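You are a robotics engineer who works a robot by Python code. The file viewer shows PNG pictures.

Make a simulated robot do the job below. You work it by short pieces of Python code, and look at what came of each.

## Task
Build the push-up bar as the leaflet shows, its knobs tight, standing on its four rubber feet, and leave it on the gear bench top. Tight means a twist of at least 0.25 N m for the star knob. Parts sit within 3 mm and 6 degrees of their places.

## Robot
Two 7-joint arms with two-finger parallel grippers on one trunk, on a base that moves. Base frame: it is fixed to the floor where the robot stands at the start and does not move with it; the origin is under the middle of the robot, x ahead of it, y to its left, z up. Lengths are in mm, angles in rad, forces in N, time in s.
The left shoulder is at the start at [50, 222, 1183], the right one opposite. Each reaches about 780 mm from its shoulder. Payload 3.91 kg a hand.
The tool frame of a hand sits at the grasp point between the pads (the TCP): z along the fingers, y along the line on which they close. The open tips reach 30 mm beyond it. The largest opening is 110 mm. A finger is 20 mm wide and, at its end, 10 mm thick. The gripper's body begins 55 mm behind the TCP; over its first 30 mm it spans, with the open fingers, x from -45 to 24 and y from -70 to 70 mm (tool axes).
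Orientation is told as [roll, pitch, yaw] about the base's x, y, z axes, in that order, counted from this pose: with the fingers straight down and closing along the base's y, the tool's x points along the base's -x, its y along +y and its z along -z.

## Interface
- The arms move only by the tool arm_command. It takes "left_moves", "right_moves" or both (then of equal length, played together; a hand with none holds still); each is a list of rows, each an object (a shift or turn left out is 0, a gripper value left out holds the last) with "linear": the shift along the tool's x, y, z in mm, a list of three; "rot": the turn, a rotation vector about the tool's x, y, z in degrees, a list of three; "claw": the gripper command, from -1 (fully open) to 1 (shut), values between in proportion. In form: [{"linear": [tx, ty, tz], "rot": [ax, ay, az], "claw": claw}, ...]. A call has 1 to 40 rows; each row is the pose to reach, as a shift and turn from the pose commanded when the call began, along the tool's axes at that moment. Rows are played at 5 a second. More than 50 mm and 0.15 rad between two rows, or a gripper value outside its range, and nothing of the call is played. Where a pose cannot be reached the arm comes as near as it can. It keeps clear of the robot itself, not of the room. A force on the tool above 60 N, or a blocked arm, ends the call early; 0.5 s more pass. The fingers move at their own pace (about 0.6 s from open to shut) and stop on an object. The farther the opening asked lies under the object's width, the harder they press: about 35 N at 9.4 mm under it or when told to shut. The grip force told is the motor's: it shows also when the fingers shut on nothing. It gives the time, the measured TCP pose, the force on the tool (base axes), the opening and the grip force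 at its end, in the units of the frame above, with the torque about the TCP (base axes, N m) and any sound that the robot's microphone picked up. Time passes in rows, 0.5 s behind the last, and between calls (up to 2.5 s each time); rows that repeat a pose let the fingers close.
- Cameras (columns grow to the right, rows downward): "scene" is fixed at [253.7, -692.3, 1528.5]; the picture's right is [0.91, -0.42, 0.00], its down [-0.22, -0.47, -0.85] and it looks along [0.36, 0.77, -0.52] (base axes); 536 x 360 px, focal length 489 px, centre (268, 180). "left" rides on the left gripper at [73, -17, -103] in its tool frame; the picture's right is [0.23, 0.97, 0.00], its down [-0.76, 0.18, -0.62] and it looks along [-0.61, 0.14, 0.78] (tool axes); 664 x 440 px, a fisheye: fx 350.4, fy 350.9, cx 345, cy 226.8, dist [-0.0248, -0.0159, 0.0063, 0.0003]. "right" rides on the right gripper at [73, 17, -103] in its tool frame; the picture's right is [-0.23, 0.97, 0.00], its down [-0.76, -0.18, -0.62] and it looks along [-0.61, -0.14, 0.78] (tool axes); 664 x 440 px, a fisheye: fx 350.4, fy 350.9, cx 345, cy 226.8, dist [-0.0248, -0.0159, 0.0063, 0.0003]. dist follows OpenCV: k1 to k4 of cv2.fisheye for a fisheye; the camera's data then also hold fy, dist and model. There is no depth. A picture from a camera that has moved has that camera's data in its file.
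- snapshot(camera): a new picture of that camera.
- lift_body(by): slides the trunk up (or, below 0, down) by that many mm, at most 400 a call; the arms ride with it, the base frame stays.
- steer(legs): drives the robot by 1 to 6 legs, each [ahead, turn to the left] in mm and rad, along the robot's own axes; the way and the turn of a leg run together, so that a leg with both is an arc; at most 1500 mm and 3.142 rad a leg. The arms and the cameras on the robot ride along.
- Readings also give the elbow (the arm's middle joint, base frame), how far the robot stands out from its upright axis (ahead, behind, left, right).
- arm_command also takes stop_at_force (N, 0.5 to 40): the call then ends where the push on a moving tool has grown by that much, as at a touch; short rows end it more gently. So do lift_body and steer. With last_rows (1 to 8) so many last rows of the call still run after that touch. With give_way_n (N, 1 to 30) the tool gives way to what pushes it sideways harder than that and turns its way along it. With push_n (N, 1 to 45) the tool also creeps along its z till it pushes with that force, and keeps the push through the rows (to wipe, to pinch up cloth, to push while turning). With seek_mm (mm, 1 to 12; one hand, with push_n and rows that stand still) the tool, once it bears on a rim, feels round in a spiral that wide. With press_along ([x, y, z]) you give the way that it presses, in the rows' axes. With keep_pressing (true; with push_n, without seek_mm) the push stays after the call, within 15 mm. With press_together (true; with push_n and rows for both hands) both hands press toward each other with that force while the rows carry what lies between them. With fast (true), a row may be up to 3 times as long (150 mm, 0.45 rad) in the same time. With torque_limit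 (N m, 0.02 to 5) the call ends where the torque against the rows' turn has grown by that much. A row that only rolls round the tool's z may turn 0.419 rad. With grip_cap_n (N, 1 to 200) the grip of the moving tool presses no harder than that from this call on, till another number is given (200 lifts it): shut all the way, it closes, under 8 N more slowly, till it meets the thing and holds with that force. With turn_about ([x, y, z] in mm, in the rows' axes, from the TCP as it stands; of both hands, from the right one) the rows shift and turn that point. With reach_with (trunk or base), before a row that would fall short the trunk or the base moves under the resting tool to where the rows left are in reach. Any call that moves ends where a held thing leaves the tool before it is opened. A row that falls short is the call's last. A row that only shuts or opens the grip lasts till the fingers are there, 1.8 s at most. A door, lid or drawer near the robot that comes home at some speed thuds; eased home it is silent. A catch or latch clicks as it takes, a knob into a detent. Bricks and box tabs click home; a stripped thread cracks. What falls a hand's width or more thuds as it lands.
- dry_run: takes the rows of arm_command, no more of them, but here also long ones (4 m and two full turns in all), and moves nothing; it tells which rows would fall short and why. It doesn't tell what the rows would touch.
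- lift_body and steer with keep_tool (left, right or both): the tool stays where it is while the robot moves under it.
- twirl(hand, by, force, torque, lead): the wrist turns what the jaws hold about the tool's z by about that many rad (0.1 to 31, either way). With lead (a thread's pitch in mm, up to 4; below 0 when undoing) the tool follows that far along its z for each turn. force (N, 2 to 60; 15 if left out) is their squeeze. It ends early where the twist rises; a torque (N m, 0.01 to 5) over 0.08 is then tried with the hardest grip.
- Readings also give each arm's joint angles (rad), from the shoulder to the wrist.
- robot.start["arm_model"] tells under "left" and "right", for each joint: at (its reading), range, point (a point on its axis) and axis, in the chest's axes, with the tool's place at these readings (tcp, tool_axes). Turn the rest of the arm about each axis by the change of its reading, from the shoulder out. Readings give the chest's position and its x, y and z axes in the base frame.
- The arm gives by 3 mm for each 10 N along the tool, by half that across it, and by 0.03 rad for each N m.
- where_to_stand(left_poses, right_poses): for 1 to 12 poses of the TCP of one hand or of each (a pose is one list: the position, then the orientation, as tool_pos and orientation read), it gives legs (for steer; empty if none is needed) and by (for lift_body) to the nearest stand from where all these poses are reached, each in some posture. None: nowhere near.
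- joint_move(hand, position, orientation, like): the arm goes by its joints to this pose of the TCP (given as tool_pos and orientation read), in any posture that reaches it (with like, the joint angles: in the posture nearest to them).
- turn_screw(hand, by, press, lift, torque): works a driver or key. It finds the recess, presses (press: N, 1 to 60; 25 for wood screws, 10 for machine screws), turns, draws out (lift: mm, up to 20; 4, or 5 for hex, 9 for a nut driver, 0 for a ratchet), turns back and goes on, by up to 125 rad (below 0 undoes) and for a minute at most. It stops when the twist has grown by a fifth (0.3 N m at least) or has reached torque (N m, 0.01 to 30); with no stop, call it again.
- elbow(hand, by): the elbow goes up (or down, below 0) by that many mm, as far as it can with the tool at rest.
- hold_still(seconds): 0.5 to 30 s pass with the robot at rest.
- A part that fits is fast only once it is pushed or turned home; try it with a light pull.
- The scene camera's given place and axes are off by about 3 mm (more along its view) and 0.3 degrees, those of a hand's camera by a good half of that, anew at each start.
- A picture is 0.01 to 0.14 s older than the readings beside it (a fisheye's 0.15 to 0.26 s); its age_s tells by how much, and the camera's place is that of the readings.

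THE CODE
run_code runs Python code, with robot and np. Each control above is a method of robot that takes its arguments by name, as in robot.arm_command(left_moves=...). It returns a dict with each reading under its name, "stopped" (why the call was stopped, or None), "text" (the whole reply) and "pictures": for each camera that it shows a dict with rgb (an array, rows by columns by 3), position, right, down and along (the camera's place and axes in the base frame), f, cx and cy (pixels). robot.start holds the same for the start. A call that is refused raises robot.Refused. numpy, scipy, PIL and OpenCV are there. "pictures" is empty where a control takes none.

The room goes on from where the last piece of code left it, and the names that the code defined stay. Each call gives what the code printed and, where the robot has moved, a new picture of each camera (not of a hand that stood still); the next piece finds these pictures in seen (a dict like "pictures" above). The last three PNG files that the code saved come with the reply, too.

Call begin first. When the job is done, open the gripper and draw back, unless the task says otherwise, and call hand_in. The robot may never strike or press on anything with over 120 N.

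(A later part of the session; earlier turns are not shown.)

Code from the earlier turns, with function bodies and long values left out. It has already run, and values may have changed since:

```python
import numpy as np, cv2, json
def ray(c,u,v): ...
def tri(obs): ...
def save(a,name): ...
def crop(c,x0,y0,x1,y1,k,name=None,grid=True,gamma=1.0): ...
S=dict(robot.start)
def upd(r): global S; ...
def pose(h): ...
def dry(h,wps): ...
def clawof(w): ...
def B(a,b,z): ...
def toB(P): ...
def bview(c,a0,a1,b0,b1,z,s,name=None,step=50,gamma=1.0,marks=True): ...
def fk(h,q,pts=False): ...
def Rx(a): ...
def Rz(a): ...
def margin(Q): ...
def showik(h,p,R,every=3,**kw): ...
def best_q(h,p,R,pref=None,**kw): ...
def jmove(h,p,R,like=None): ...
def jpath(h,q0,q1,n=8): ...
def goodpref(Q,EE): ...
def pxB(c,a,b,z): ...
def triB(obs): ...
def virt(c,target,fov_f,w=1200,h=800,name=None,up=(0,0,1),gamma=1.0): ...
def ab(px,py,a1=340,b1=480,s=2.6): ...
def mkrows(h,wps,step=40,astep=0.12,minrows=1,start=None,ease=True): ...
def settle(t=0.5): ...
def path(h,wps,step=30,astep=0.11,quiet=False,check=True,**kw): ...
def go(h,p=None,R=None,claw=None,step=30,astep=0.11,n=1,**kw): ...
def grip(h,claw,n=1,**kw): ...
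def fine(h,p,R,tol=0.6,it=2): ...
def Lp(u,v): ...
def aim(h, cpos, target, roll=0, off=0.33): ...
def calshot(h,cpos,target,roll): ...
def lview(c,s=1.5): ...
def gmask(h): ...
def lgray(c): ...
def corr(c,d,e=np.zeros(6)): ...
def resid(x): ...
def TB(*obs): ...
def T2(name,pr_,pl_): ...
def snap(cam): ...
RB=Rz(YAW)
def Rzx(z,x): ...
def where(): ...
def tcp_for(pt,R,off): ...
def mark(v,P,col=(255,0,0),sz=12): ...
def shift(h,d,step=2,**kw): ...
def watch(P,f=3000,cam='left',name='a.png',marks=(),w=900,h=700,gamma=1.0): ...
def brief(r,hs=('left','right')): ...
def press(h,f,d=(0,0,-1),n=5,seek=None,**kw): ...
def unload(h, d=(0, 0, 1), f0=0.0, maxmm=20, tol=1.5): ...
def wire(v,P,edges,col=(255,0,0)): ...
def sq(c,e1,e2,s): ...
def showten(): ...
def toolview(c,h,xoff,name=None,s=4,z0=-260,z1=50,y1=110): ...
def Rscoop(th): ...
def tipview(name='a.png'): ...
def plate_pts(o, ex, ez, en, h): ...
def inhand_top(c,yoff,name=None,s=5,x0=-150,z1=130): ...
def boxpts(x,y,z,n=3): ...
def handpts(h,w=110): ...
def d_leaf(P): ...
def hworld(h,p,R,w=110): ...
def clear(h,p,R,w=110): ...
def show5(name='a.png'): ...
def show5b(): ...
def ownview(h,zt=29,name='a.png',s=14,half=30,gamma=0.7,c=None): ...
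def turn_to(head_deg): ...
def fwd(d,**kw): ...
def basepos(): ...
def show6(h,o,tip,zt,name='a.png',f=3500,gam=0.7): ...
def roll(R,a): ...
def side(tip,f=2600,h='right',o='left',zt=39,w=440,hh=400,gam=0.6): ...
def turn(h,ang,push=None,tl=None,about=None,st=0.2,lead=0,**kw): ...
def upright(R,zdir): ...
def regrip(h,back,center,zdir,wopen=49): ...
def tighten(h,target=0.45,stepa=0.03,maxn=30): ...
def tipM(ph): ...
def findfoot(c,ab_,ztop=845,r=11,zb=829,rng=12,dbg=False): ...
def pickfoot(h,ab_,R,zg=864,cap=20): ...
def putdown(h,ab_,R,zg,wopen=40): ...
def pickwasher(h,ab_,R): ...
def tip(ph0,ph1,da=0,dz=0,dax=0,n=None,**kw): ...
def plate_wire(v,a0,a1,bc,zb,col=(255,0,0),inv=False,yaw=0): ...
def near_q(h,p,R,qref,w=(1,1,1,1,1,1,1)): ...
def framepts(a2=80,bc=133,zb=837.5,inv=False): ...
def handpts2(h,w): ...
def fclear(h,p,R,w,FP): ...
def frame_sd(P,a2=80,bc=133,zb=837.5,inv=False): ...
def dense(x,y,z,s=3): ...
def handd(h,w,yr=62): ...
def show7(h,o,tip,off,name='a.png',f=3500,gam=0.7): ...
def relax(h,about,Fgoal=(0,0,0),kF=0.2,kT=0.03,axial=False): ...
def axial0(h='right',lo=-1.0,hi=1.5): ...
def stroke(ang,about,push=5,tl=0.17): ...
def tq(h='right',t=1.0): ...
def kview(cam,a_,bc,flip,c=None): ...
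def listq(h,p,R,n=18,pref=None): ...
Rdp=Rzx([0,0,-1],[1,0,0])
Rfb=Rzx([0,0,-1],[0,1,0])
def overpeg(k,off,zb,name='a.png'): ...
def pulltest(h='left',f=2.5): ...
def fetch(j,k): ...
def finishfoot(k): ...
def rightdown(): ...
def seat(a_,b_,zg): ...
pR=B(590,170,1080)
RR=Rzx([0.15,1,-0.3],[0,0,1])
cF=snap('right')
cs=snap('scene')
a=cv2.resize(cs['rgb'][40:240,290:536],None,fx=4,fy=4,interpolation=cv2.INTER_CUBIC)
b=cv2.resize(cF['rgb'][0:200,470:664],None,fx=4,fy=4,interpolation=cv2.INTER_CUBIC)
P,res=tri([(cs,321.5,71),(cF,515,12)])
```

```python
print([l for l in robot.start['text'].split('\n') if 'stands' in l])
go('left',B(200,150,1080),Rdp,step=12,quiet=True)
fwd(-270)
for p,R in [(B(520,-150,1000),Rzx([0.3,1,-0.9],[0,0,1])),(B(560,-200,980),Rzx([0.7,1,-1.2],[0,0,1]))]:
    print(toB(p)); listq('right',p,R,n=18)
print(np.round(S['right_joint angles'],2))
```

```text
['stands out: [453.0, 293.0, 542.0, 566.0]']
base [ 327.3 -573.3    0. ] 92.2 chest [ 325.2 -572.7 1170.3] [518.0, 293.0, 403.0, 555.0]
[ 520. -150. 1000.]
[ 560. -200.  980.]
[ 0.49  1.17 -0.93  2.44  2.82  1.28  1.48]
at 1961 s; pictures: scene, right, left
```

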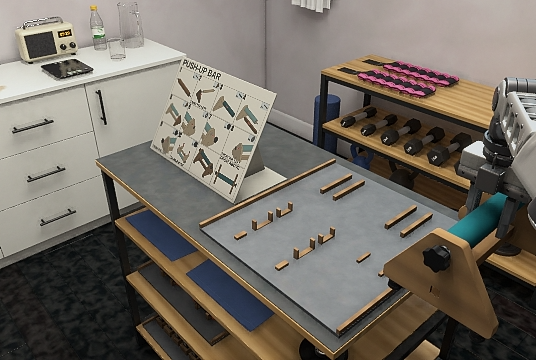

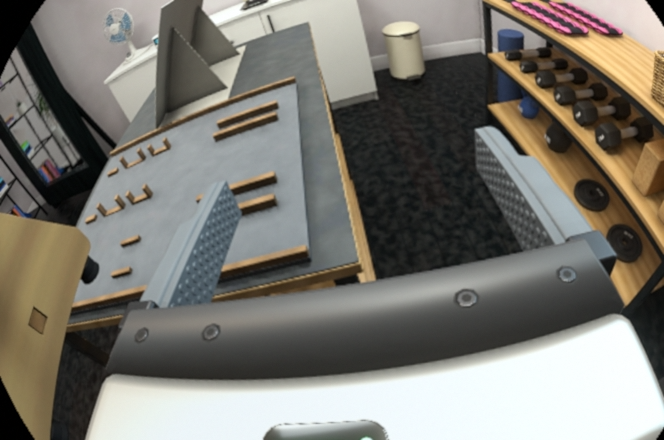

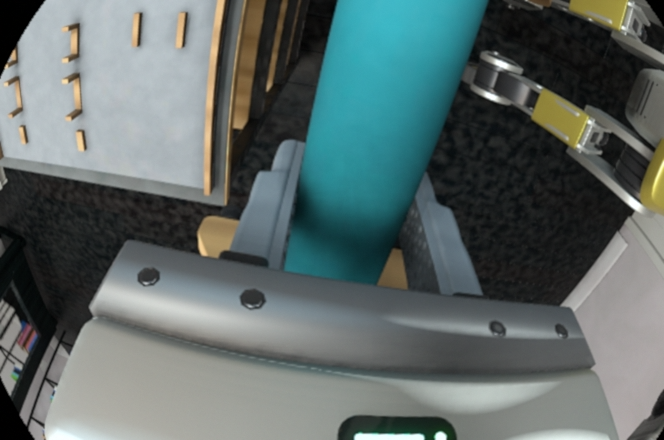

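```python
def fkw(h,q):
    H=Rz(S['robot x, y, heading'][2]); p,R,J=fk(h,np.array(q,float),True); return H@p+S['chest position'],H@R,H@J[3][0]+S['chest position']
for q in [(0.35,0.15,0,1.7,2.6,0.9,1.0),(0.35,0.15,0,1.7,2.7,0.9,0.45),(0.45,0.2,0,1.7,2.7,0.9,0.45),(0.45,0.2,0,1.7,0,-0.9,0),(0.45,0.2,0,1.7,0,-0.9,2.9),(0.45,0.2,0,1.7,2.7,1.0,-0.4)]:
    p,R,e=fkw('right',q); print(q,toB(p),'z',(RB.T@R[:,2]).round(2),'x',(RB.T@R[:,0]).round(2),'elbow',toB(e))
c=snap('left')
for uv,z in [((497,55),50),((497,100),50),((470,72),50)]:
    d=ray(c,*uv); P=c['position']+d*(z-c['position'][2])/d[2]; print(toB(P))
```

```text
(0.35, 0.15, 0, 1.7, 2.6, 0.9, 1.0) [658.5  34.5 968.7] z [ 0.45  0.86 -0.25] x [0.43 0.03 0.9 ] elbow [ 585.1 -392.8  900.7]
(0.35, 0.15, 0, 1.7, 2.7, 0.9, 0.45) [646.4  37.9 960.7] z [ 0.39  0.87 -0.29] x [0.02 0.3  0.95] elbow [ 585.1 -392.8  900.7]
(0.45, 0.2, 0, 1.7, 2.7, 0.9, 0.45) [ 664.9   53.9 1022.4] z [ 0.42  0.89 -0.18] x [-0.01  0.2   0.98] elbow [ 598.8 -367.1  916.3]
(0.45, 0.2, 0, 1.7, 0, -0.9, 0) [604.9  64.8 999.4] z [ 0.1   0.95 -0.3 ] x [ 0.15 -0.32 -0.94] elbow [ 598.8 -367.1  916.3]
(0.45, 0.2, 0, 1.7, 0, -0.9, 2.9) [604.9  64.8 999.3] z [ 0.1   0.95 -0.3 ] x [-0.39  0.32  0.87] elbow [ 598.8 -367.1  916.3]
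(0.45, 0.2, 0, 1.7, 2.7, 1.0, -0.4) [ 672.2   46.2 1006.6] z [ 0.46  0.85 -0.26] x [-0.65  0.52  0.55] elbow [ 598.8 -367.1  916.3]
[ 234.7 -631.8   50. ]
[  78.5 -694.7   50. ]
[ 140.9 -558.9   50. ]
at 1962 s; pictures: none, as the robot has not moved
```

```python
q=np.array([0.25,0.12,-0.15,1.75,2.7,1.1,0.5]); p,R,e=fkw('right',q); print(toB(p),(RB.T@R[:,2]).round(2),(RB.T@R[:,0]).round(2),toB(e)); jpath('right',S['right_joint angles'],q,n=5)
jmove('right',p,R,like=q); where()
print(np.round(S['left_joint angles'],2),toB(S['left_elbow']),toB(pose('left')[0]))
```

```text
[582.3  -2.1 890.5] [ 0.34  0.8  -0.49] [0.06 0.51 0.86] [ 574.4 -420.6  888.5]
[ 570.5 -117.1 1019.6] [ 810.2 -431.4 1060.8] [ 0.1   0.98 -0.19]
[ 558.3  -67.6 1027.7] [ 767.8 -410.7 1000.6] [ 0.14  0.98 -0.14]
[ 564.3  -28.2 1016.2] [ 711.9 -403.   949.2] [ 0.23  0.96 -0.17]
[578.7  -3.6 971.8] [ 646.1 -407.   910.8] [ 0.31  0.9  -0.3 ]
[582.3  -2.1 890.5] [ 574.4 -420.6  888.5] [ 0.34  0.8  -0.49]
right B [582.7  -1.7 889.7] z [ 0.342  0.801 -0.49 ] x [0.057 0.503 0.862] F [ 0.3 -0.4  0.3] T [ 0.01 -0.01  0.01] w 110.0 g 0.1
[ 0.24  0.09 -0.13  1.76  2.68  1.09  0.48] elbow [ 567.3 -422.2  885.9]
base [ 327.3 -573.2    0. ] 92.2 chest [ 326.  -571.4 1170.6] [611.0, 293.0, 403.0, 351.0]
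[ 2.    0.45 -1.85  1.57 -1.18  1.5  -0.56] [ -20.2 -284.  1282.2] [ 211.2 -111.9 1077.2]
at 1965 s; pictures: scene, right
```

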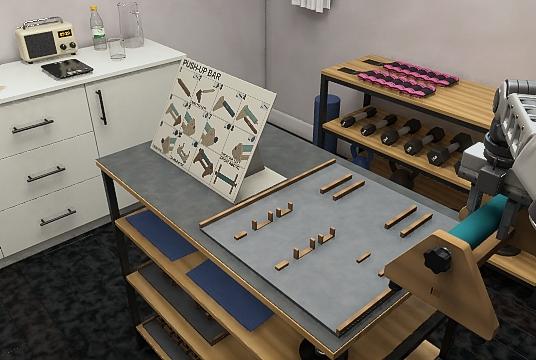

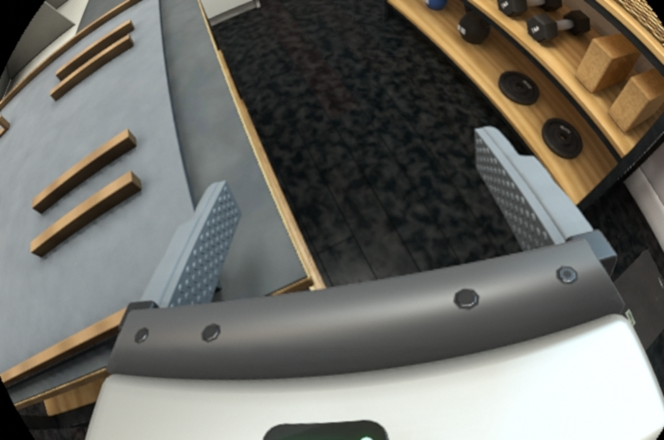

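```python
go('right',B(530,-5,960),Rzx([0.15,0.9,-0.4],[0,0,1]),step=20,claw=clawof(70)); print(np.round(S['right_joint angles'],2),toB(S['right_elbow'])); where()
turn_to(45); settle(); c1=snap('right')
turn_to(10); settle(); c2=snap('right')
a=bview(c1,400,1800,-1300,500,0,0.5,step=100,gamma=0.5); b=bview(c2,400,1800,-1300,500,0,0.5,step=100,gamma=0.5)
save(np.vstack([a,b]),'a.png')
```

```text
right B [529.1  -5.4 959.5] z [ 0.148  0.901 -0.408] x [0.066 0.403 0.913] F [-0.4 -0.8  0.5] T [-0.05 -0.02  0.  ] w 70.0 g 0.1
[ 0.26  0.08 -0.16  1.94  2.86  1.11  0.38] [ 562.2 -416.2  888.4]
base [ 327.2 -573.2    0. ] 92.2 chest [ 326.  -571.4 1170.6] [597.0, 293.0, 403.0, 293.0]
base [ 325.5 -571.3    0. ] 45.9 chest [ 326.1 -571.1 1170.6] [597.0, 293.0, 404.0, 293.0]
base [ 322.  -571.3    0. ] 9.5 chest [ 326.1 -570.1 1169.2] [597.0, 293.0, 404.0, 293.0]
at 1994 s; pictures: scene, right, left, a.png
```

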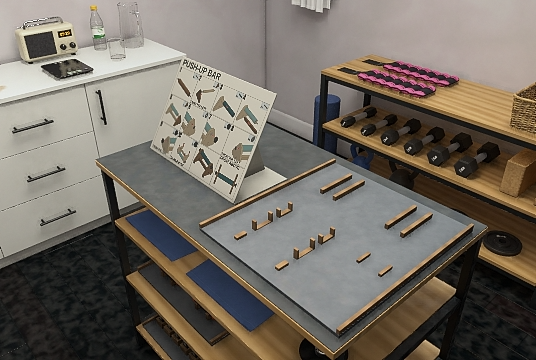

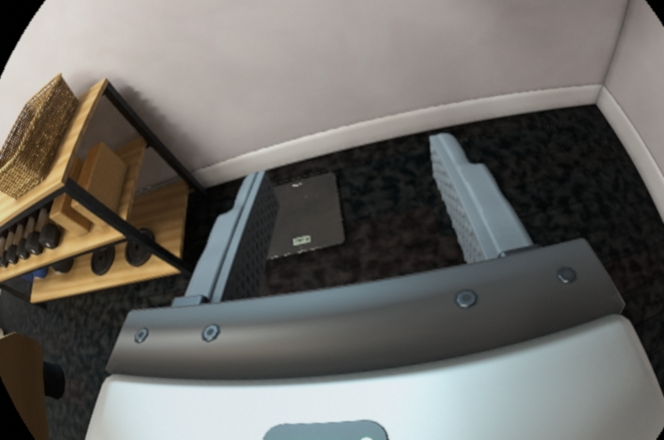

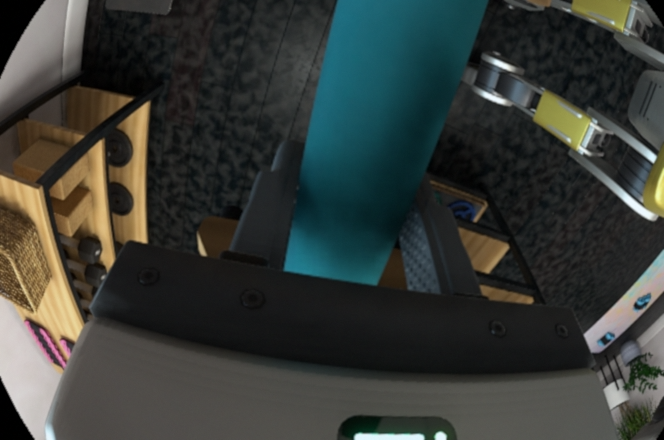

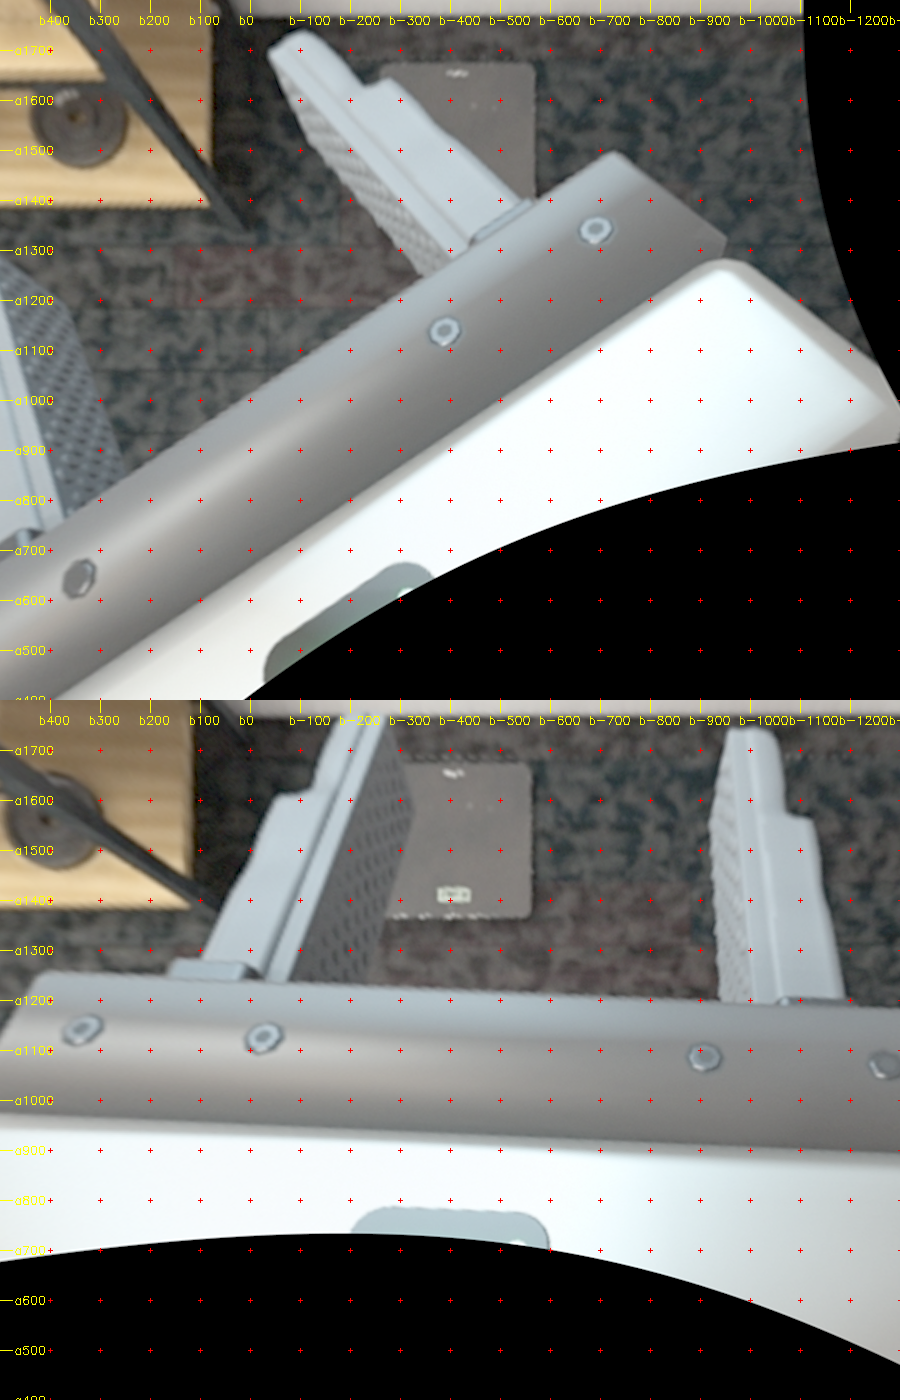

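```python
fwd(590)
turn_to(87); brief(settle(),('left',))
c=snap('right'); bview(c,400,1500,-100,1500,0,0.6,name='a.png',step=100,gamma=0.5)
```

```text
base [ 890.6 -476.1    0. ] 9.8 chest [ 888.7 -476.5 1171.1] [599.0, 293.0, 404.0, 293.0]
base [ 887.1 -476.1    0. ] 88.8 chest [ 888.2 -475.7 1170.4] [597.0, 293.0, 404.0, 293.0]
left B [ 799.8  -12.7 1067.6] z [-0.003 -0.001 -1.   ] x [ 0.998 -0.06  -0.003] F [-0.6 -0.5 -0.3] T [-0.02 -0.04  0.02] w 42.2 g 34.0
at 2030 s; pictures: scene, right, left, a.png
```

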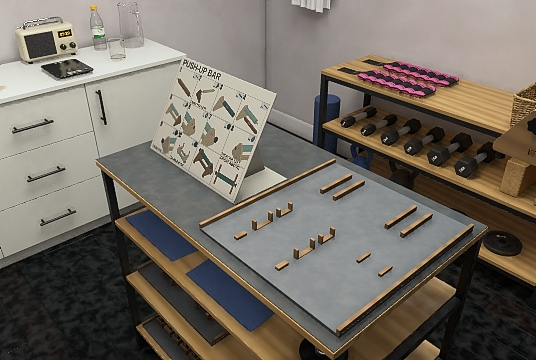

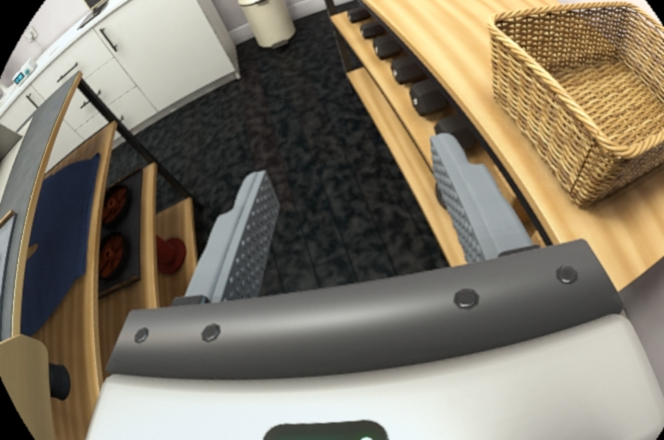

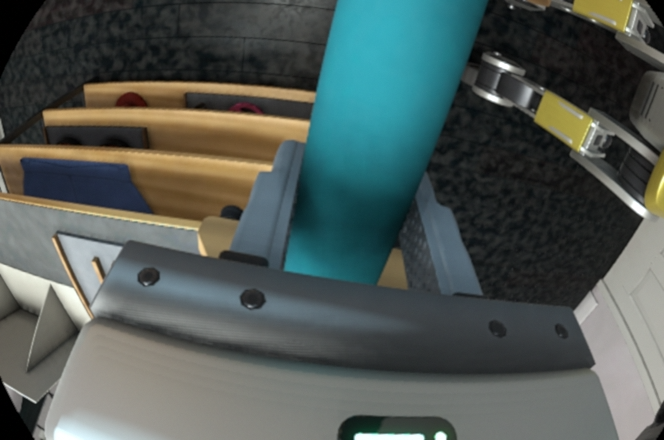

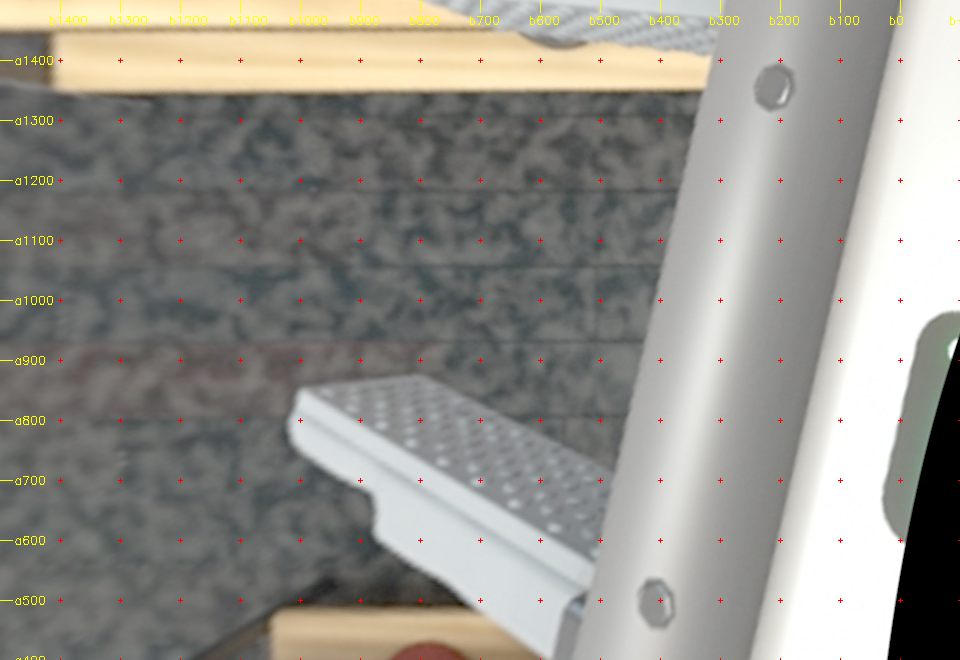

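```python
r=settle(1.5); print(r['text'])
r=shift('left',[0,0,15],step=3); r=settle(1.0); brief(r)
c=snap('scene'); crop(c,400,40,536,260,4,name='a.png')
```

```text
t: 2031.7
left_tool_pos: [1378.6, 5.7, 1067.7]
left_orientation: [0.001, -0.003, -2.91]
left_ft_force: [-0.2, -0.1, -1.3]
left_mean force: [0.16, 0.01, -0.96]
left_torque: [-0.02, 0.0, -0.01]
left_grip_width: 42.2
left_grasp_force: 33.8
left_joint angles: [1.99, 0.457, -1.855, 1.578, -1.197, 1.487, -0.56]
left_elbow: [1190.0, -211.8, 1276.9]
right_tool_pos: [1665.8, 183.9, 960.8]
right_orientation: [-0.002, 1.15, -1.505]
right_ft_force: [0.2, -0.5, 0.2]
right_mean force: [-0.06, -0.1, 0.02]
right_torque: [0.03, 0.01, -0.02]
right_grip_width: 70.0
right_grasp_force: 0.1
right_joint angles: [0.264, 0.08, -0.161, 1.944, 2.855, 1.114, 0.384]
right_elbow: [1793.0, -204.4, 886.8]
trunk travel left (down, up): [-412.0, 71.0]
robot x, y, heading: [1595.5, -413.1, 1.842]
stands out: [597.0, 293.0, 404.0, 293.0]
chest position: [1596.5, -412.4, 1170.4]
chest axes: [[-0.2677, 0.9635, -0.0005], [-0.9635, -0.2677, -0.0001], [-0.0003, 0.0005, 1.0]]
left B [ 800.2  -11.1 1084.1] z [-0.003 -0.001 -1.   ] x [ 0.998 -0.06  -0.003] F [ 0.9  1.  -1. ] T [ 0.03 -0.02  0.01] w 42.2 g 34.0
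left B [ 800.3  -11.2 1083.9] z [-0.003 -0.001 -1.   ] x [ 0.998 -0.06  -0.003] F [-0.4  0.1 -0.1] T [-0.03 -0.09 -0.01] w 42.2 g 33.7
right B [1126.    75.5  960.8] z [ 0.202  0.89  -0.408] x [0.091 0.398 0.913] F [-0.6 -0.3 -0.9] T [-0.01  0.   -0.01] w 70.0 g 0.0
at 2034 s; pictures: scene, left, a.png
```

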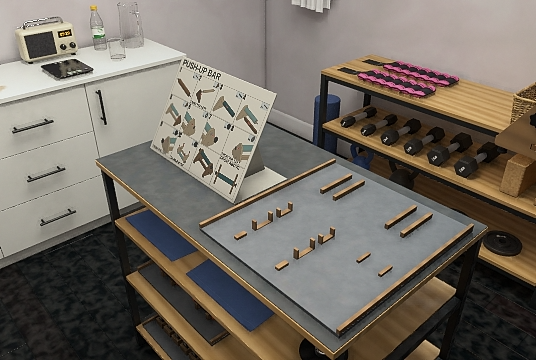

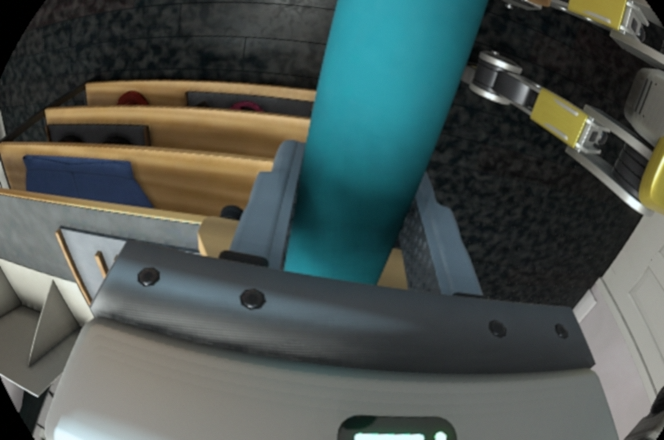

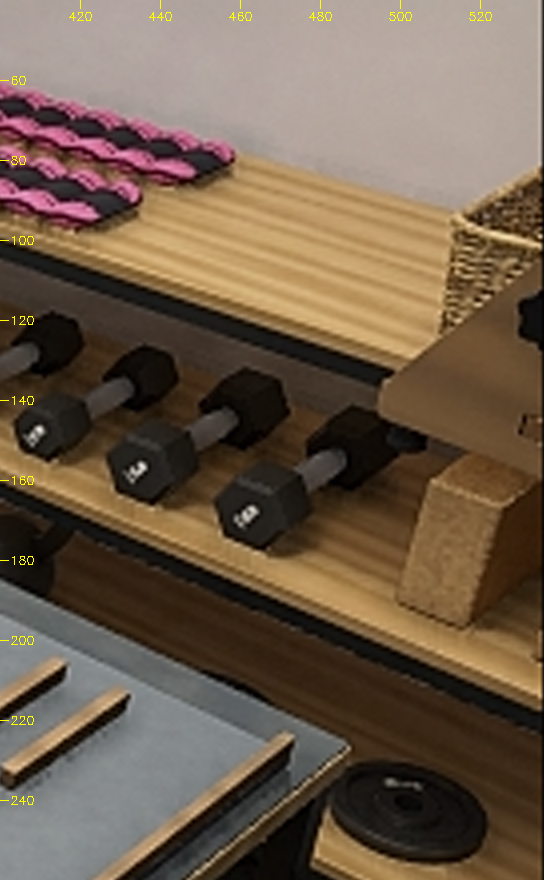

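```python
r=upd(robot.steer(legs=[[150,-0.1],[150,0],[130,0.115]])); print(r['stopped']); where()
c=snap('right'); bview(c,400,1500,-100,1500,0,0.6,name='a.png',step=100,gamma=0.5); print(toB(pose('left')[0]),toB(pose('right')[0]))
```

```text
None
base [923.2 -53.3   0. ] 90.1 chest [ 925.   -51.7 1169.2] [597.0, 293.0, 403.0, 293.0]
[ 827.7  408.2 1082.9] [1150.8  505.6  960.4]
at 2038 s; pictures: scene, right, left, a.png
```

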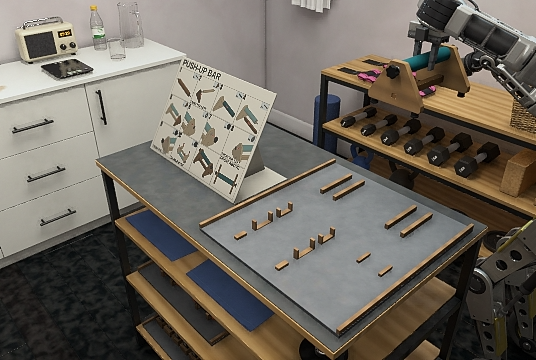

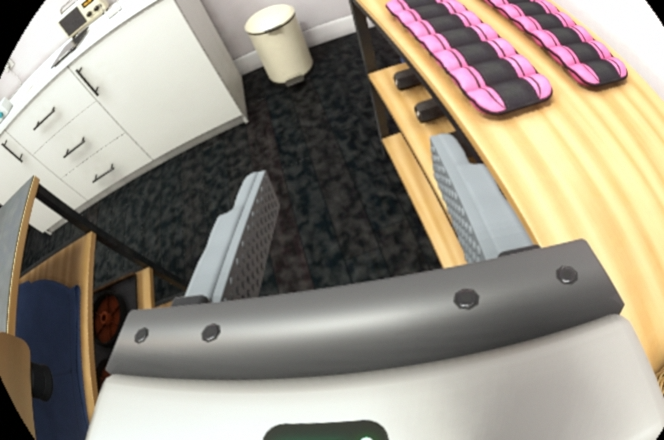

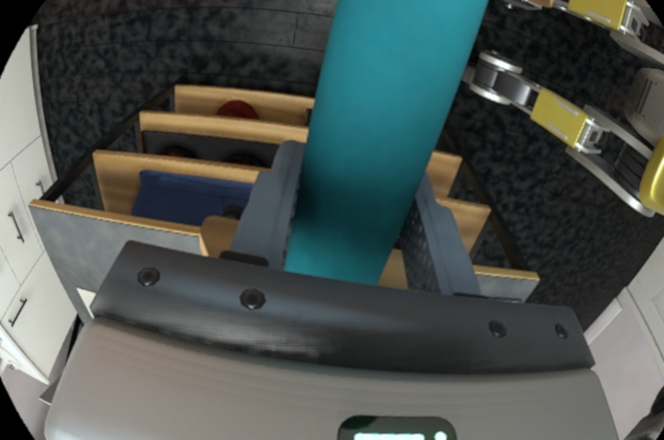

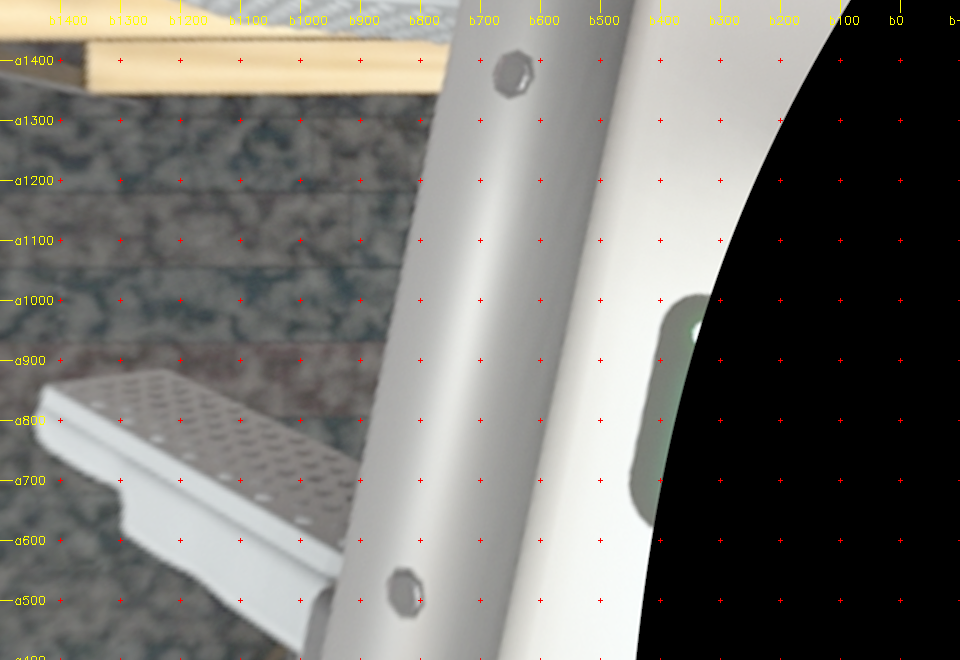

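```python
fwd(290)
Rfm=Rzx([0,0,-1],[0,-1,0])
for nm,R in (('+b',Rfb),('-b',Rfm)):
    print(nm); listq('left',B(447,630,950),R,n=18)
print(np.round(S['left_joint angles'],2),toB(S['left_elbow']),toB(pose('left')[0]))
```

```text
base [920.1 229.2   0. ] 91.0 chest [ 922.3  230.8 1169.6] [598.0, 293.0, 404.0, 293.0]
+b
   [ 2.13  0.08  2.34  1.61 -2.28 -0.88  1.93] [ 656.4  534.5 1314.3] 0.23
   [ 1.93 -0.07  2.09  1.61 -1.96 -1.09  1.77] [ 697.3  559.6 1265.4] 0.33
   [ 1.7  -0.16  1.82  1.61 -1.69 -1.34  1.71] [ 722.8  572.6 1203.2] 0.24
   [ 1.45 -0.19  1.53  1.61 -1.45 -1.6   1.7 ] [ 729.7  571.9 1135.1] 0.22
   [ 1.21 -0.14  1.24  1.61 -1.21 -1.84  1.77] [ 717.4  557.5 1069.3] 0.16
   [ 0.67  1.28 -0.56  1.61 -1.79  1.71  0.18] [ 416.   345.1 1105.5] 0.3
   [ 1.69  1.39 -1.8   1.61 -1.55  1.45  0.2 ] [ 409.   345.8 1173.6] 0.55
   [ 2.13  0.08  2.34  1.61  0.86  0.88 -1.21] [ 656.4  534.5 1314.3] 0.23
   [ 1.93 -0.07  2.09  1.61  1.19  1.09 -1.37] [ 697.3  559.6 1265.4] 0.33
   [ 1.7  -0.16  1.82  1.61  1.45  1.34 -1.44] [ 722.8  572.6 1203.2] 0.24
   [ 1.45 -0.19  1.53  1.61  1.69  1.6  -1.44] [ 729.7  571.9 1135.1] 0.22
   [ 1.21 -0.14  1.24  1.61  1.94  1.84 -1.38] [ 717.4  557.5 1069.3] 0.16
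   [-0.73  1.93  0.39  1.61 -1.31  1.2   0.17] [ 421.4  360.2 1239.4] 0.42
   [-0.62  2.17  0.04  1.61 -1.01  0.97  0.05] [ 451.6  386.4 1294.9] 0.4
   [-0.64  2.41 -0.19  1.61 -0.63  0.78 -0.18] [ 496.   421.4 1333.5] 0.15
-b
   [ 0.67  1.28 -0.56  1.61  1.35 -1.71  0.18] [ 416.   345.1 1105.5] 0.3
   [ 1.69  1.39 -1.8   1.61  1.59 -1.45  0.2 ] [ 409.   345.8 1173.6] 0.55
   [ 2.13  0.08  2.34  1.61 -2.28 -0.88 -1.21] [ 656.4  534.5 1314.3] 0.23
   [ 1.93 -0.07  2.09  1.61 -1.96 -1.09 -1.37] [ 697.3  559.6 1265.4] 0.33
   [ 1.7  -0.16  1.82  1.61 -1.69 -1.34 -1.44] [ 722.8  572.6 1203.2] 0.24
   [ 1.45 -0.19  1.53  1.61 -1.45 -1.6  -1.44] [ 729.7  571.9 1135.1] 0.22
   [ 1.21 -0.14  1.24  1.61 -1.21 -1.84 -1.38] [ 717.4  557.5 1069.3] 0.16
   [2.13 0.08 2.34 1.61 0.86 0.88 1.93] [ 656.4  534.5 1314.3] 0.23
   [ 1.93 -0.07  2.09  1.61  1.19  1.09  1.77] [ 697.3  559.6 1265.4] 0.33
   [ 1.7  -0.16  1.82  1.61  1.45  1.34  1.71] [ 722.8  572.6 1203.2] 0.24
   [ 1.45 -0.19  1.53  1.61  1.69  1.6   1.7 ] [ 729.7  571.9 1135.1] 0.22
   [ 1.21 -0.14  1.24  1.61  1.94  1.84  1.77] [ 717.4  557.5 1069.3] 0.16
   [-0.73  1.93  0.39  1.61  1.84 -1.2   0.17] [ 421.4  360.2 1239.4] 0.42
   [-0.62  2.17  0.04  1.61  2.13 -0.97  0.05] [ 451.6  386.4 1294.9] 0.4
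   [-0.64  2.41 -0.19  1.61  2.52 -0.78 -0.18] [ 496.   421.4 1333.5] 0.15
[ 2.01  0.46 -1.84  1.57 -1.18  1.51 -0.56] [ 580.5  528.4 1279.8] [ 817.4  690.9 1081.5]
at 2045 s; pictures: scene, right, left
```

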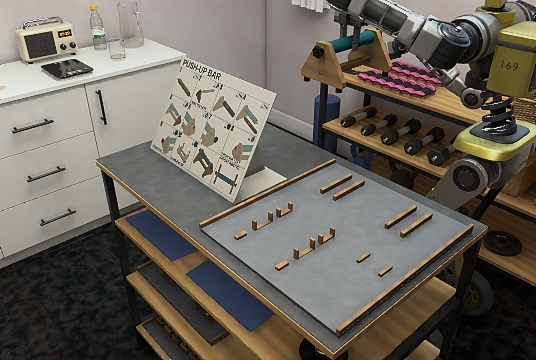

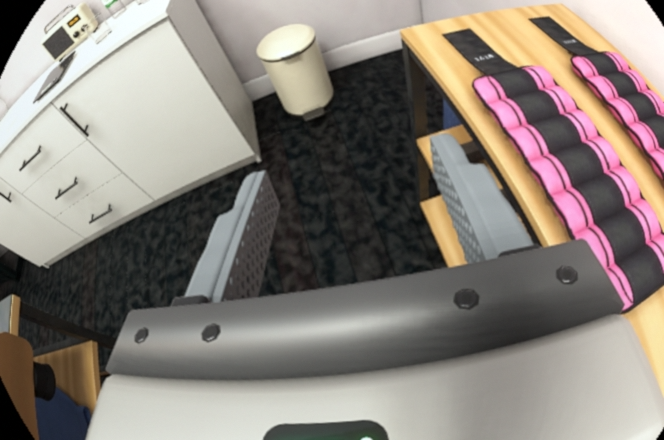

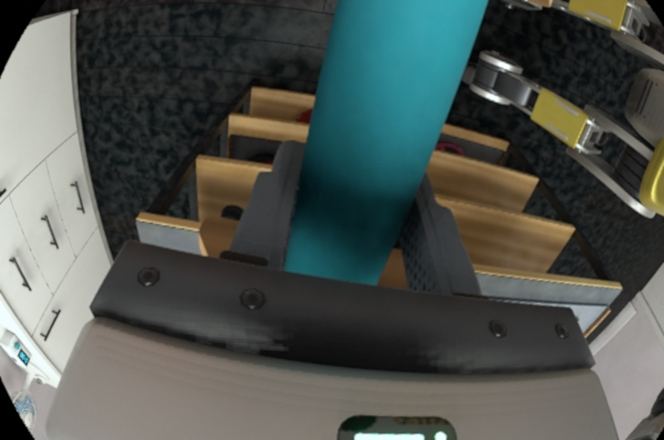

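```python
go('left',B(700,680,1075),Rfb,step=15,astep=0.09); print(np.round(S['left_joint angles'],2),toB(S['left_elbow']))
go('left',B(540,650,1070),Rfb,step=12); print(np.round(S['left_joint angles'],2),toB(S['left_elbow'])); settle(1.0)
c=snap('left'); bview(c,250,620,400,1000,823,2.2,name='a.png',step=20,gamma=0.8)
for p,R in [(B(800,720,960),Rzx([-1,0.0,-0.2],[0,0,1])),(B(820,700,1000),Rzx([-1,0.15,-0.3],[0,0,1]))]:
    print(toB(p)); listq('right',p,R,n=18); dry('right',[dict(p=p,R=R)])
print(np.round(S['right_joint angles'],2))
```

```text
left B [ 699.7  680.6 1071.6] z [ 0.001  0.002 -1.   ] x [0.003 1.    0.002] F [ 0.5 -0.2 -0.9] T [-0.   -0.01 -0.03] w 42.2 g 33.9
[ 2.17  0.75 -2.08  1.72 -1.16  1.44  0.8 ] [ 506.5  468.9 1289.8]
left B [ 539.9  648.4 1070.6] z [ 0.    -0.001 -1.   ] x [-0.003  1.    -0.001] F [ 0.4  0.2 -0.9] T [ 0.05 -0.   -0.01] w 42.2 g 33.7
[ 2.27  1.16 -2.15  1.71 -1.3   1.6   0.46] [ 432.2  382.  1247. ]
[800. 720. 960.]
   [ 0.53 -0.3  -0.11  1.29  1.12 -1.43  1.9 ] [1049.6  445.4  934.6] 0.1
   [ 1.63  0.16 -2.32  1.29 -2.2  -0.7   0.71] [1168.8  582.2 1173.5] 0.25
   [ 1.46  0.27 -2.    1.29 -2.71 -0.56  0.99] [1199.2  575.  1127.7] 0.15
   [ 1.03  0.31 -1.31  1.29  2.38 -0.63  1.73] [1208.7  538.  1025.4] 0.48
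   [ 0.84  0.22 -0.97  1.29  1.97 -0.81  1.92] [1186.6  512.7  981.2] 0.62
   [ 0.69  0.08 -0.67  1.29  1.65 -1.01  1.98] [1149.6  486.8  949.1] 0.48
   [ 0.59 -0.1  -0.39  1.29  1.38 -1.23  1.97] [1102.   463.5  932.9] 0.3
   [ 0.53 -0.3  -0.11  1.29 -2.02  1.43 -1.24] [1049.6  445.4  934.6] 0.1
   [ 1.63  0.16 -2.32  1.29  0.94  0.7  -2.44] [1168.8  582.2 1173.5] 0.25
   [ 1.46  0.27 -2.    1.29  0.43  0.56 -2.16] [1199.2  575.  1127.7] 0.57
   [ 1.25  0.32 -1.66  1.29 -0.19  0.53 -1.75] [1213.   559.6 1076.2] 0.73
   [ 1.03  0.31 -1.31  1.29 -0.76  0.63 -1.41] [1208.7  538.  1025.4] 0.71
   [ 0.84  0.22 -0.97  1.29 -1.17  0.81 -1.23] [1186.6  512.7  981.2] 0.62
   [ 0.69  0.08 -0.67  1.29 -1.49  1.01 -1.16] [1149.6  486.8  949.1] 0.48
   [ 0.59 -0.1  -0.39  1.29 -1.76  1.23 -1.18] [1102.   463.5  932.9] 0.3
right hand would fall short: row 1, 2, 3, 4 (row 1: the arm would meet the robot's body; short by 82.0 mm and 0.419 rad; another posture of the arm reaches the last pose; with reach_with the robot looks for a place from which the rows are in reach)
[ 820.  700. 1000.]
   [ 0.44 -0.28 -0.18  1.64  0.95 -1.44  2.2 ] [1054.7  423.6  919.2] 0.13
   [ 1.85  0.26 -2.35  1.64 -1.83 -0.46  0.42] [1200.8  570.1 1234.3] 0.22
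   [ 1.63  0.41 -2.03  1.64 -2.45 -0.23  0.84] [1239.2  567.  1176.3] 0.41
   [ 1.36  0.48 -1.67  1.64  2.45 -0.23  2.01] [1257.1  553.9 1110.2] 0.41
   [ 1.08  0.46 -1.3   1.64  1.82 -0.46  2.42] [1252.2  532.6 1044.1] 0.58
   [ 0.83  0.35 -0.96  1.64  1.55 -0.71  2.47] [1225.2  505.5  985.9] 0.53
   [ 0.65  0.18 -0.67  1.64  1.34 -0.97  2.43] [1179.3  476.   942.6] 0.57
   [ 0.52 -0.04 -0.41  1.64  1.15 -1.22  2.34] [1120.1  447.5  919.4] 0.37
   [ 0.44 -0.28 -0.18  1.64 -2.2   1.44 -0.94] [1054.7  423.6  919.2] 0.13
   [ 1.85  0.26 -2.35  1.64  1.32  0.46 -2.72] [1200.8  570.1 1234.3] 0.22
   [ 1.63  0.41 -2.03  1.64  0.69  0.23 -2.31] [1239.2  567.  1176.3] 0.53
   [ 1.36  0.48 -1.67  1.64 -0.69  0.23 -1.13] [1257.1  553.9 1110.2] 0.87
   [ 1.08  0.46 -1.3   1.64 -1.32  0.46 -0.72] [1252.2  532.6 1044.1] 0.86
   [ 0.83  0.35 -0.96  1.64 -1.6   0.71 -0.67] [1225.2  505.5  985.9] 0.75
   [ 0.65  0.18 -0.67  1.64 -1.8   0.97 -0.71] [1179.3  476.   942.6] 0.58
   [ 0.52 -0.04 -0.41  1.64 -1.99  1.22 -0.8 ] [1120.1  447.5  919.4] 0.37
right hand would fall short: row 1, 2, 3, 4 (row 1: the arm would meet the robot's body; short by 78.0 mm and 0.367 rad; another posture of the arm reaches the last pose; with reach_with the robot looks for a place from which the rows are in reach)
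[ 0.27  0.08 -0.16  1.95  2.86  1.12  0.38]
at 2054 s; pictures: scene, left, a.png
```

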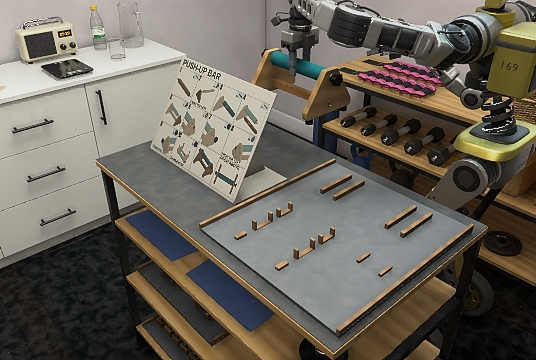

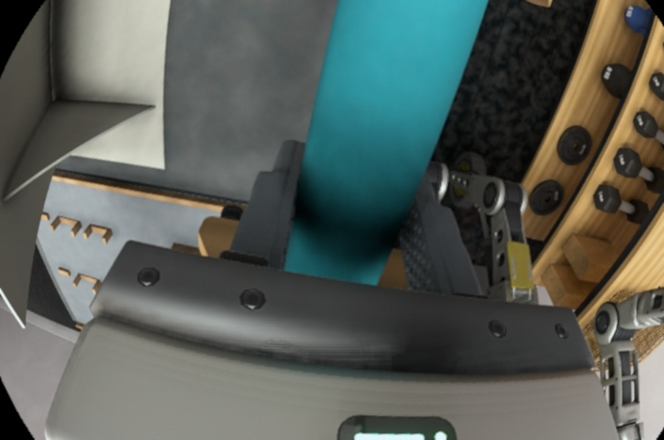

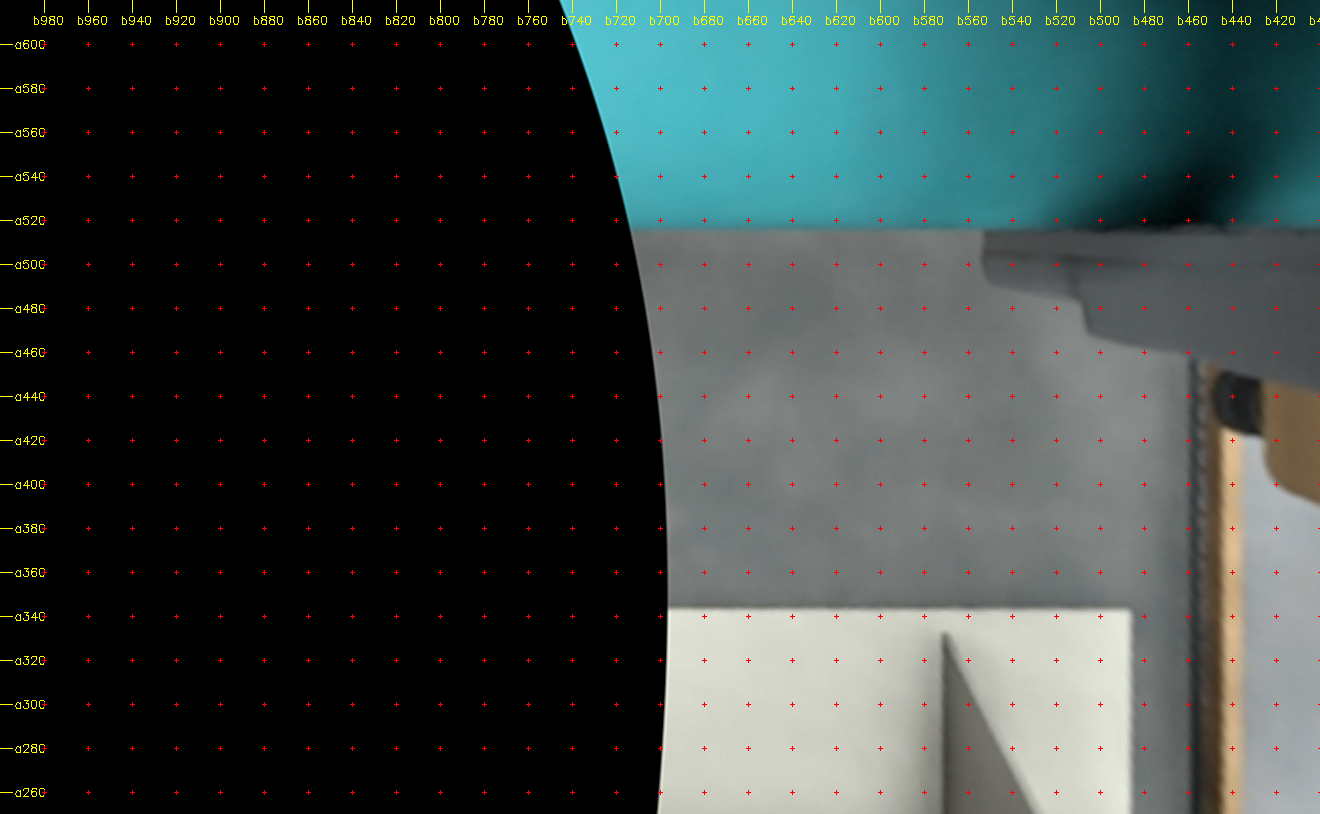

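```python
go('left',B(455,650,1000),Rfb,step=10); print(np.round(S['left_joint angles'],2),toB(S['left_elbow']))
pR=B(790,690,930); RR=Rzx([-1,0.0,-0.05],[0,0,1])
qR=near_q('right',pR,RR,np.array([0.84,0.22,-0.97,1.29,1.97,-0.81,1.92])); print(qR.round(2)); jpath('right',S['right_joint angles'],qR,n=7)
c=snap('left'); bview(c,300,620,400,760,823,2.5,name='a.png',step=20,gamma=0.8)
```

```text
left B [ 454.1  651.  1001.8] z [ 0.    -0.001 -1.   ] x [-0.003  1.    -0.001] F [-0.5  0.5  0.5] T [-0.01  0.01 -0.01] w 42.2 g 33.8
[ 2.06  1.29 -2.11  1.55 -1.44  1.51  0.21] [ 415.6  360.  1207.9]
[ 0.65  0.16 -0.88  1.27  2.04 -0.81  1.69]
[1139.   791.6  961.7] [1162.   381.3  888.7] [ 0.17  0.9  -0.41]
[1089.4  827.5 1004.1] [1163.3  398.8  895.4] [ 0.07  0.99 -0.13]
[1021.5  840.7 1038.9] [1164.7  415.5  903.1] [-0.13  0.98  0.12]
[ 942.9  829.4 1054.1] [1166.3  431.5  911.7] [-0.41  0.86  0.29]
[ 867.2  795.5 1040.9] [1168.   446.7  921.2] [-0.7   0.64  0.32]
[811.  745.7 997.1] [1169.9  461.1  931.4] [-0.92  0.34  0.19]
[789.9 689.9 930. ] [1172.   474.6  942.3] [-1.    0.   -0.05]
at 2058 s; pictures: scene, left, a.png
```

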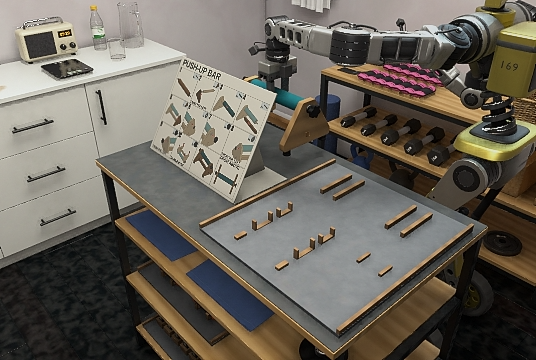

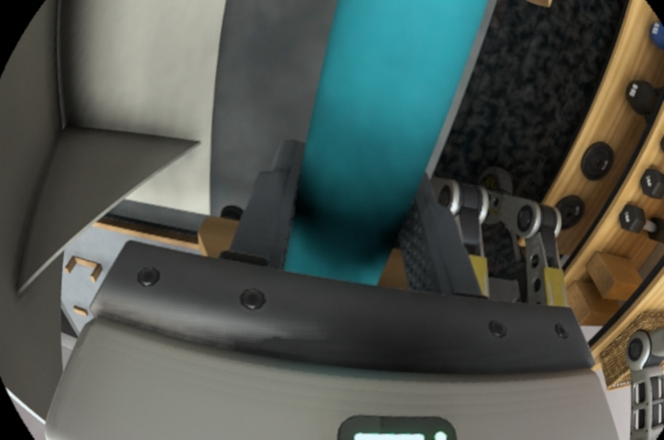

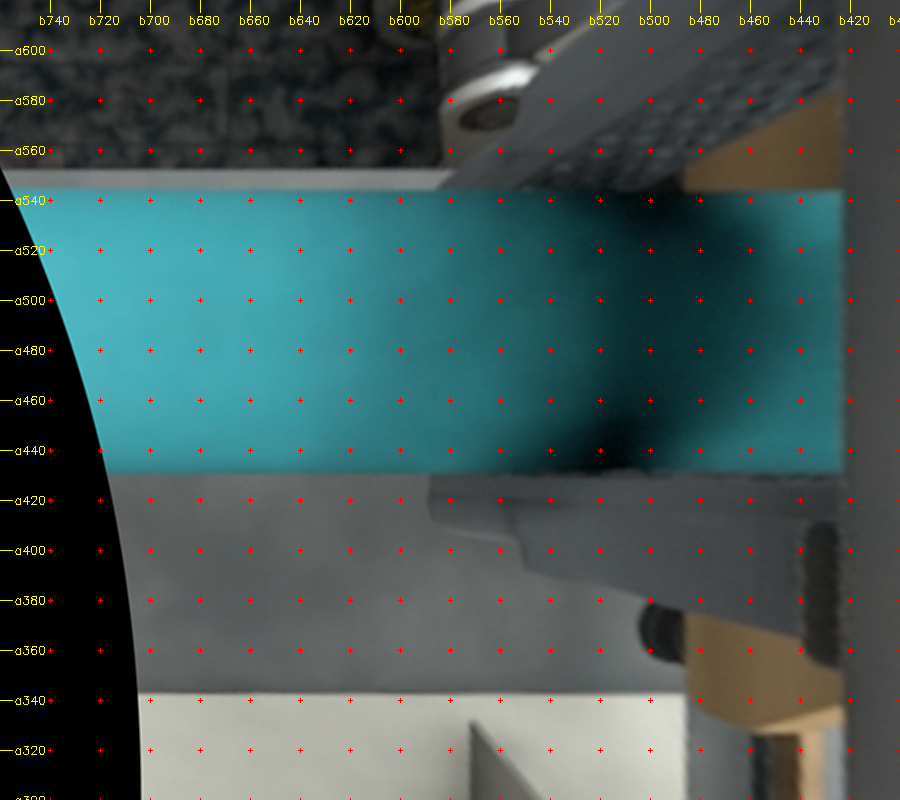

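```python
jmove('right',pR,RR,like=qR); grip('right',-1,n=3)
go('left',B(447,655,965),Rfb,step=6,stop_at_force=3); settle(1.0); fine('left',B(447,655,962),Rfb,tol=1.2,it=1)
c=snap('right'); virt(c,B(447,655,880),1400,1300,800,name='a.png',gamma=0.8)
bview(snap('left'),300,620,400,760,823,2.5,name='b.png',step=20,gamma=0.8)
```

```text
right B [789.9 689.  930.8] z [-0.999 -0.003 -0.049] x [-0.049 -0.003  0.999] F [0.1 0.3 0.1] T [-0.02 -0.02  0.01] w 70.0 g 0.1
[ 0.64  0.16 -0.86  1.28  2.02 -0.82  1.69] elbow [1169.   473.5  942.8]
right B [789.3 689.6 930.6] z [-0.999 -0.003 -0.051] x [-0.051 -0.003  0.999] F [-0.   0.2  0.2] T [0.02 0.02 0.  ] w 110.0 g 0.0
left B [445.8 656.7 964.7] z [-0.001  0.    -1.   ] x [0.006 1.    0.   ] F [-0.2  0.1 -1.3] T [ 0.01 -0.03  0.02] w 42.2 g 33.7
left at [448.  653.9 961.4] err [ 1.  -1.1 -0.6] [-0.003 -0.001  0.004]
at 2066 s; pictures: scene, right, left, a.png, b.png
```

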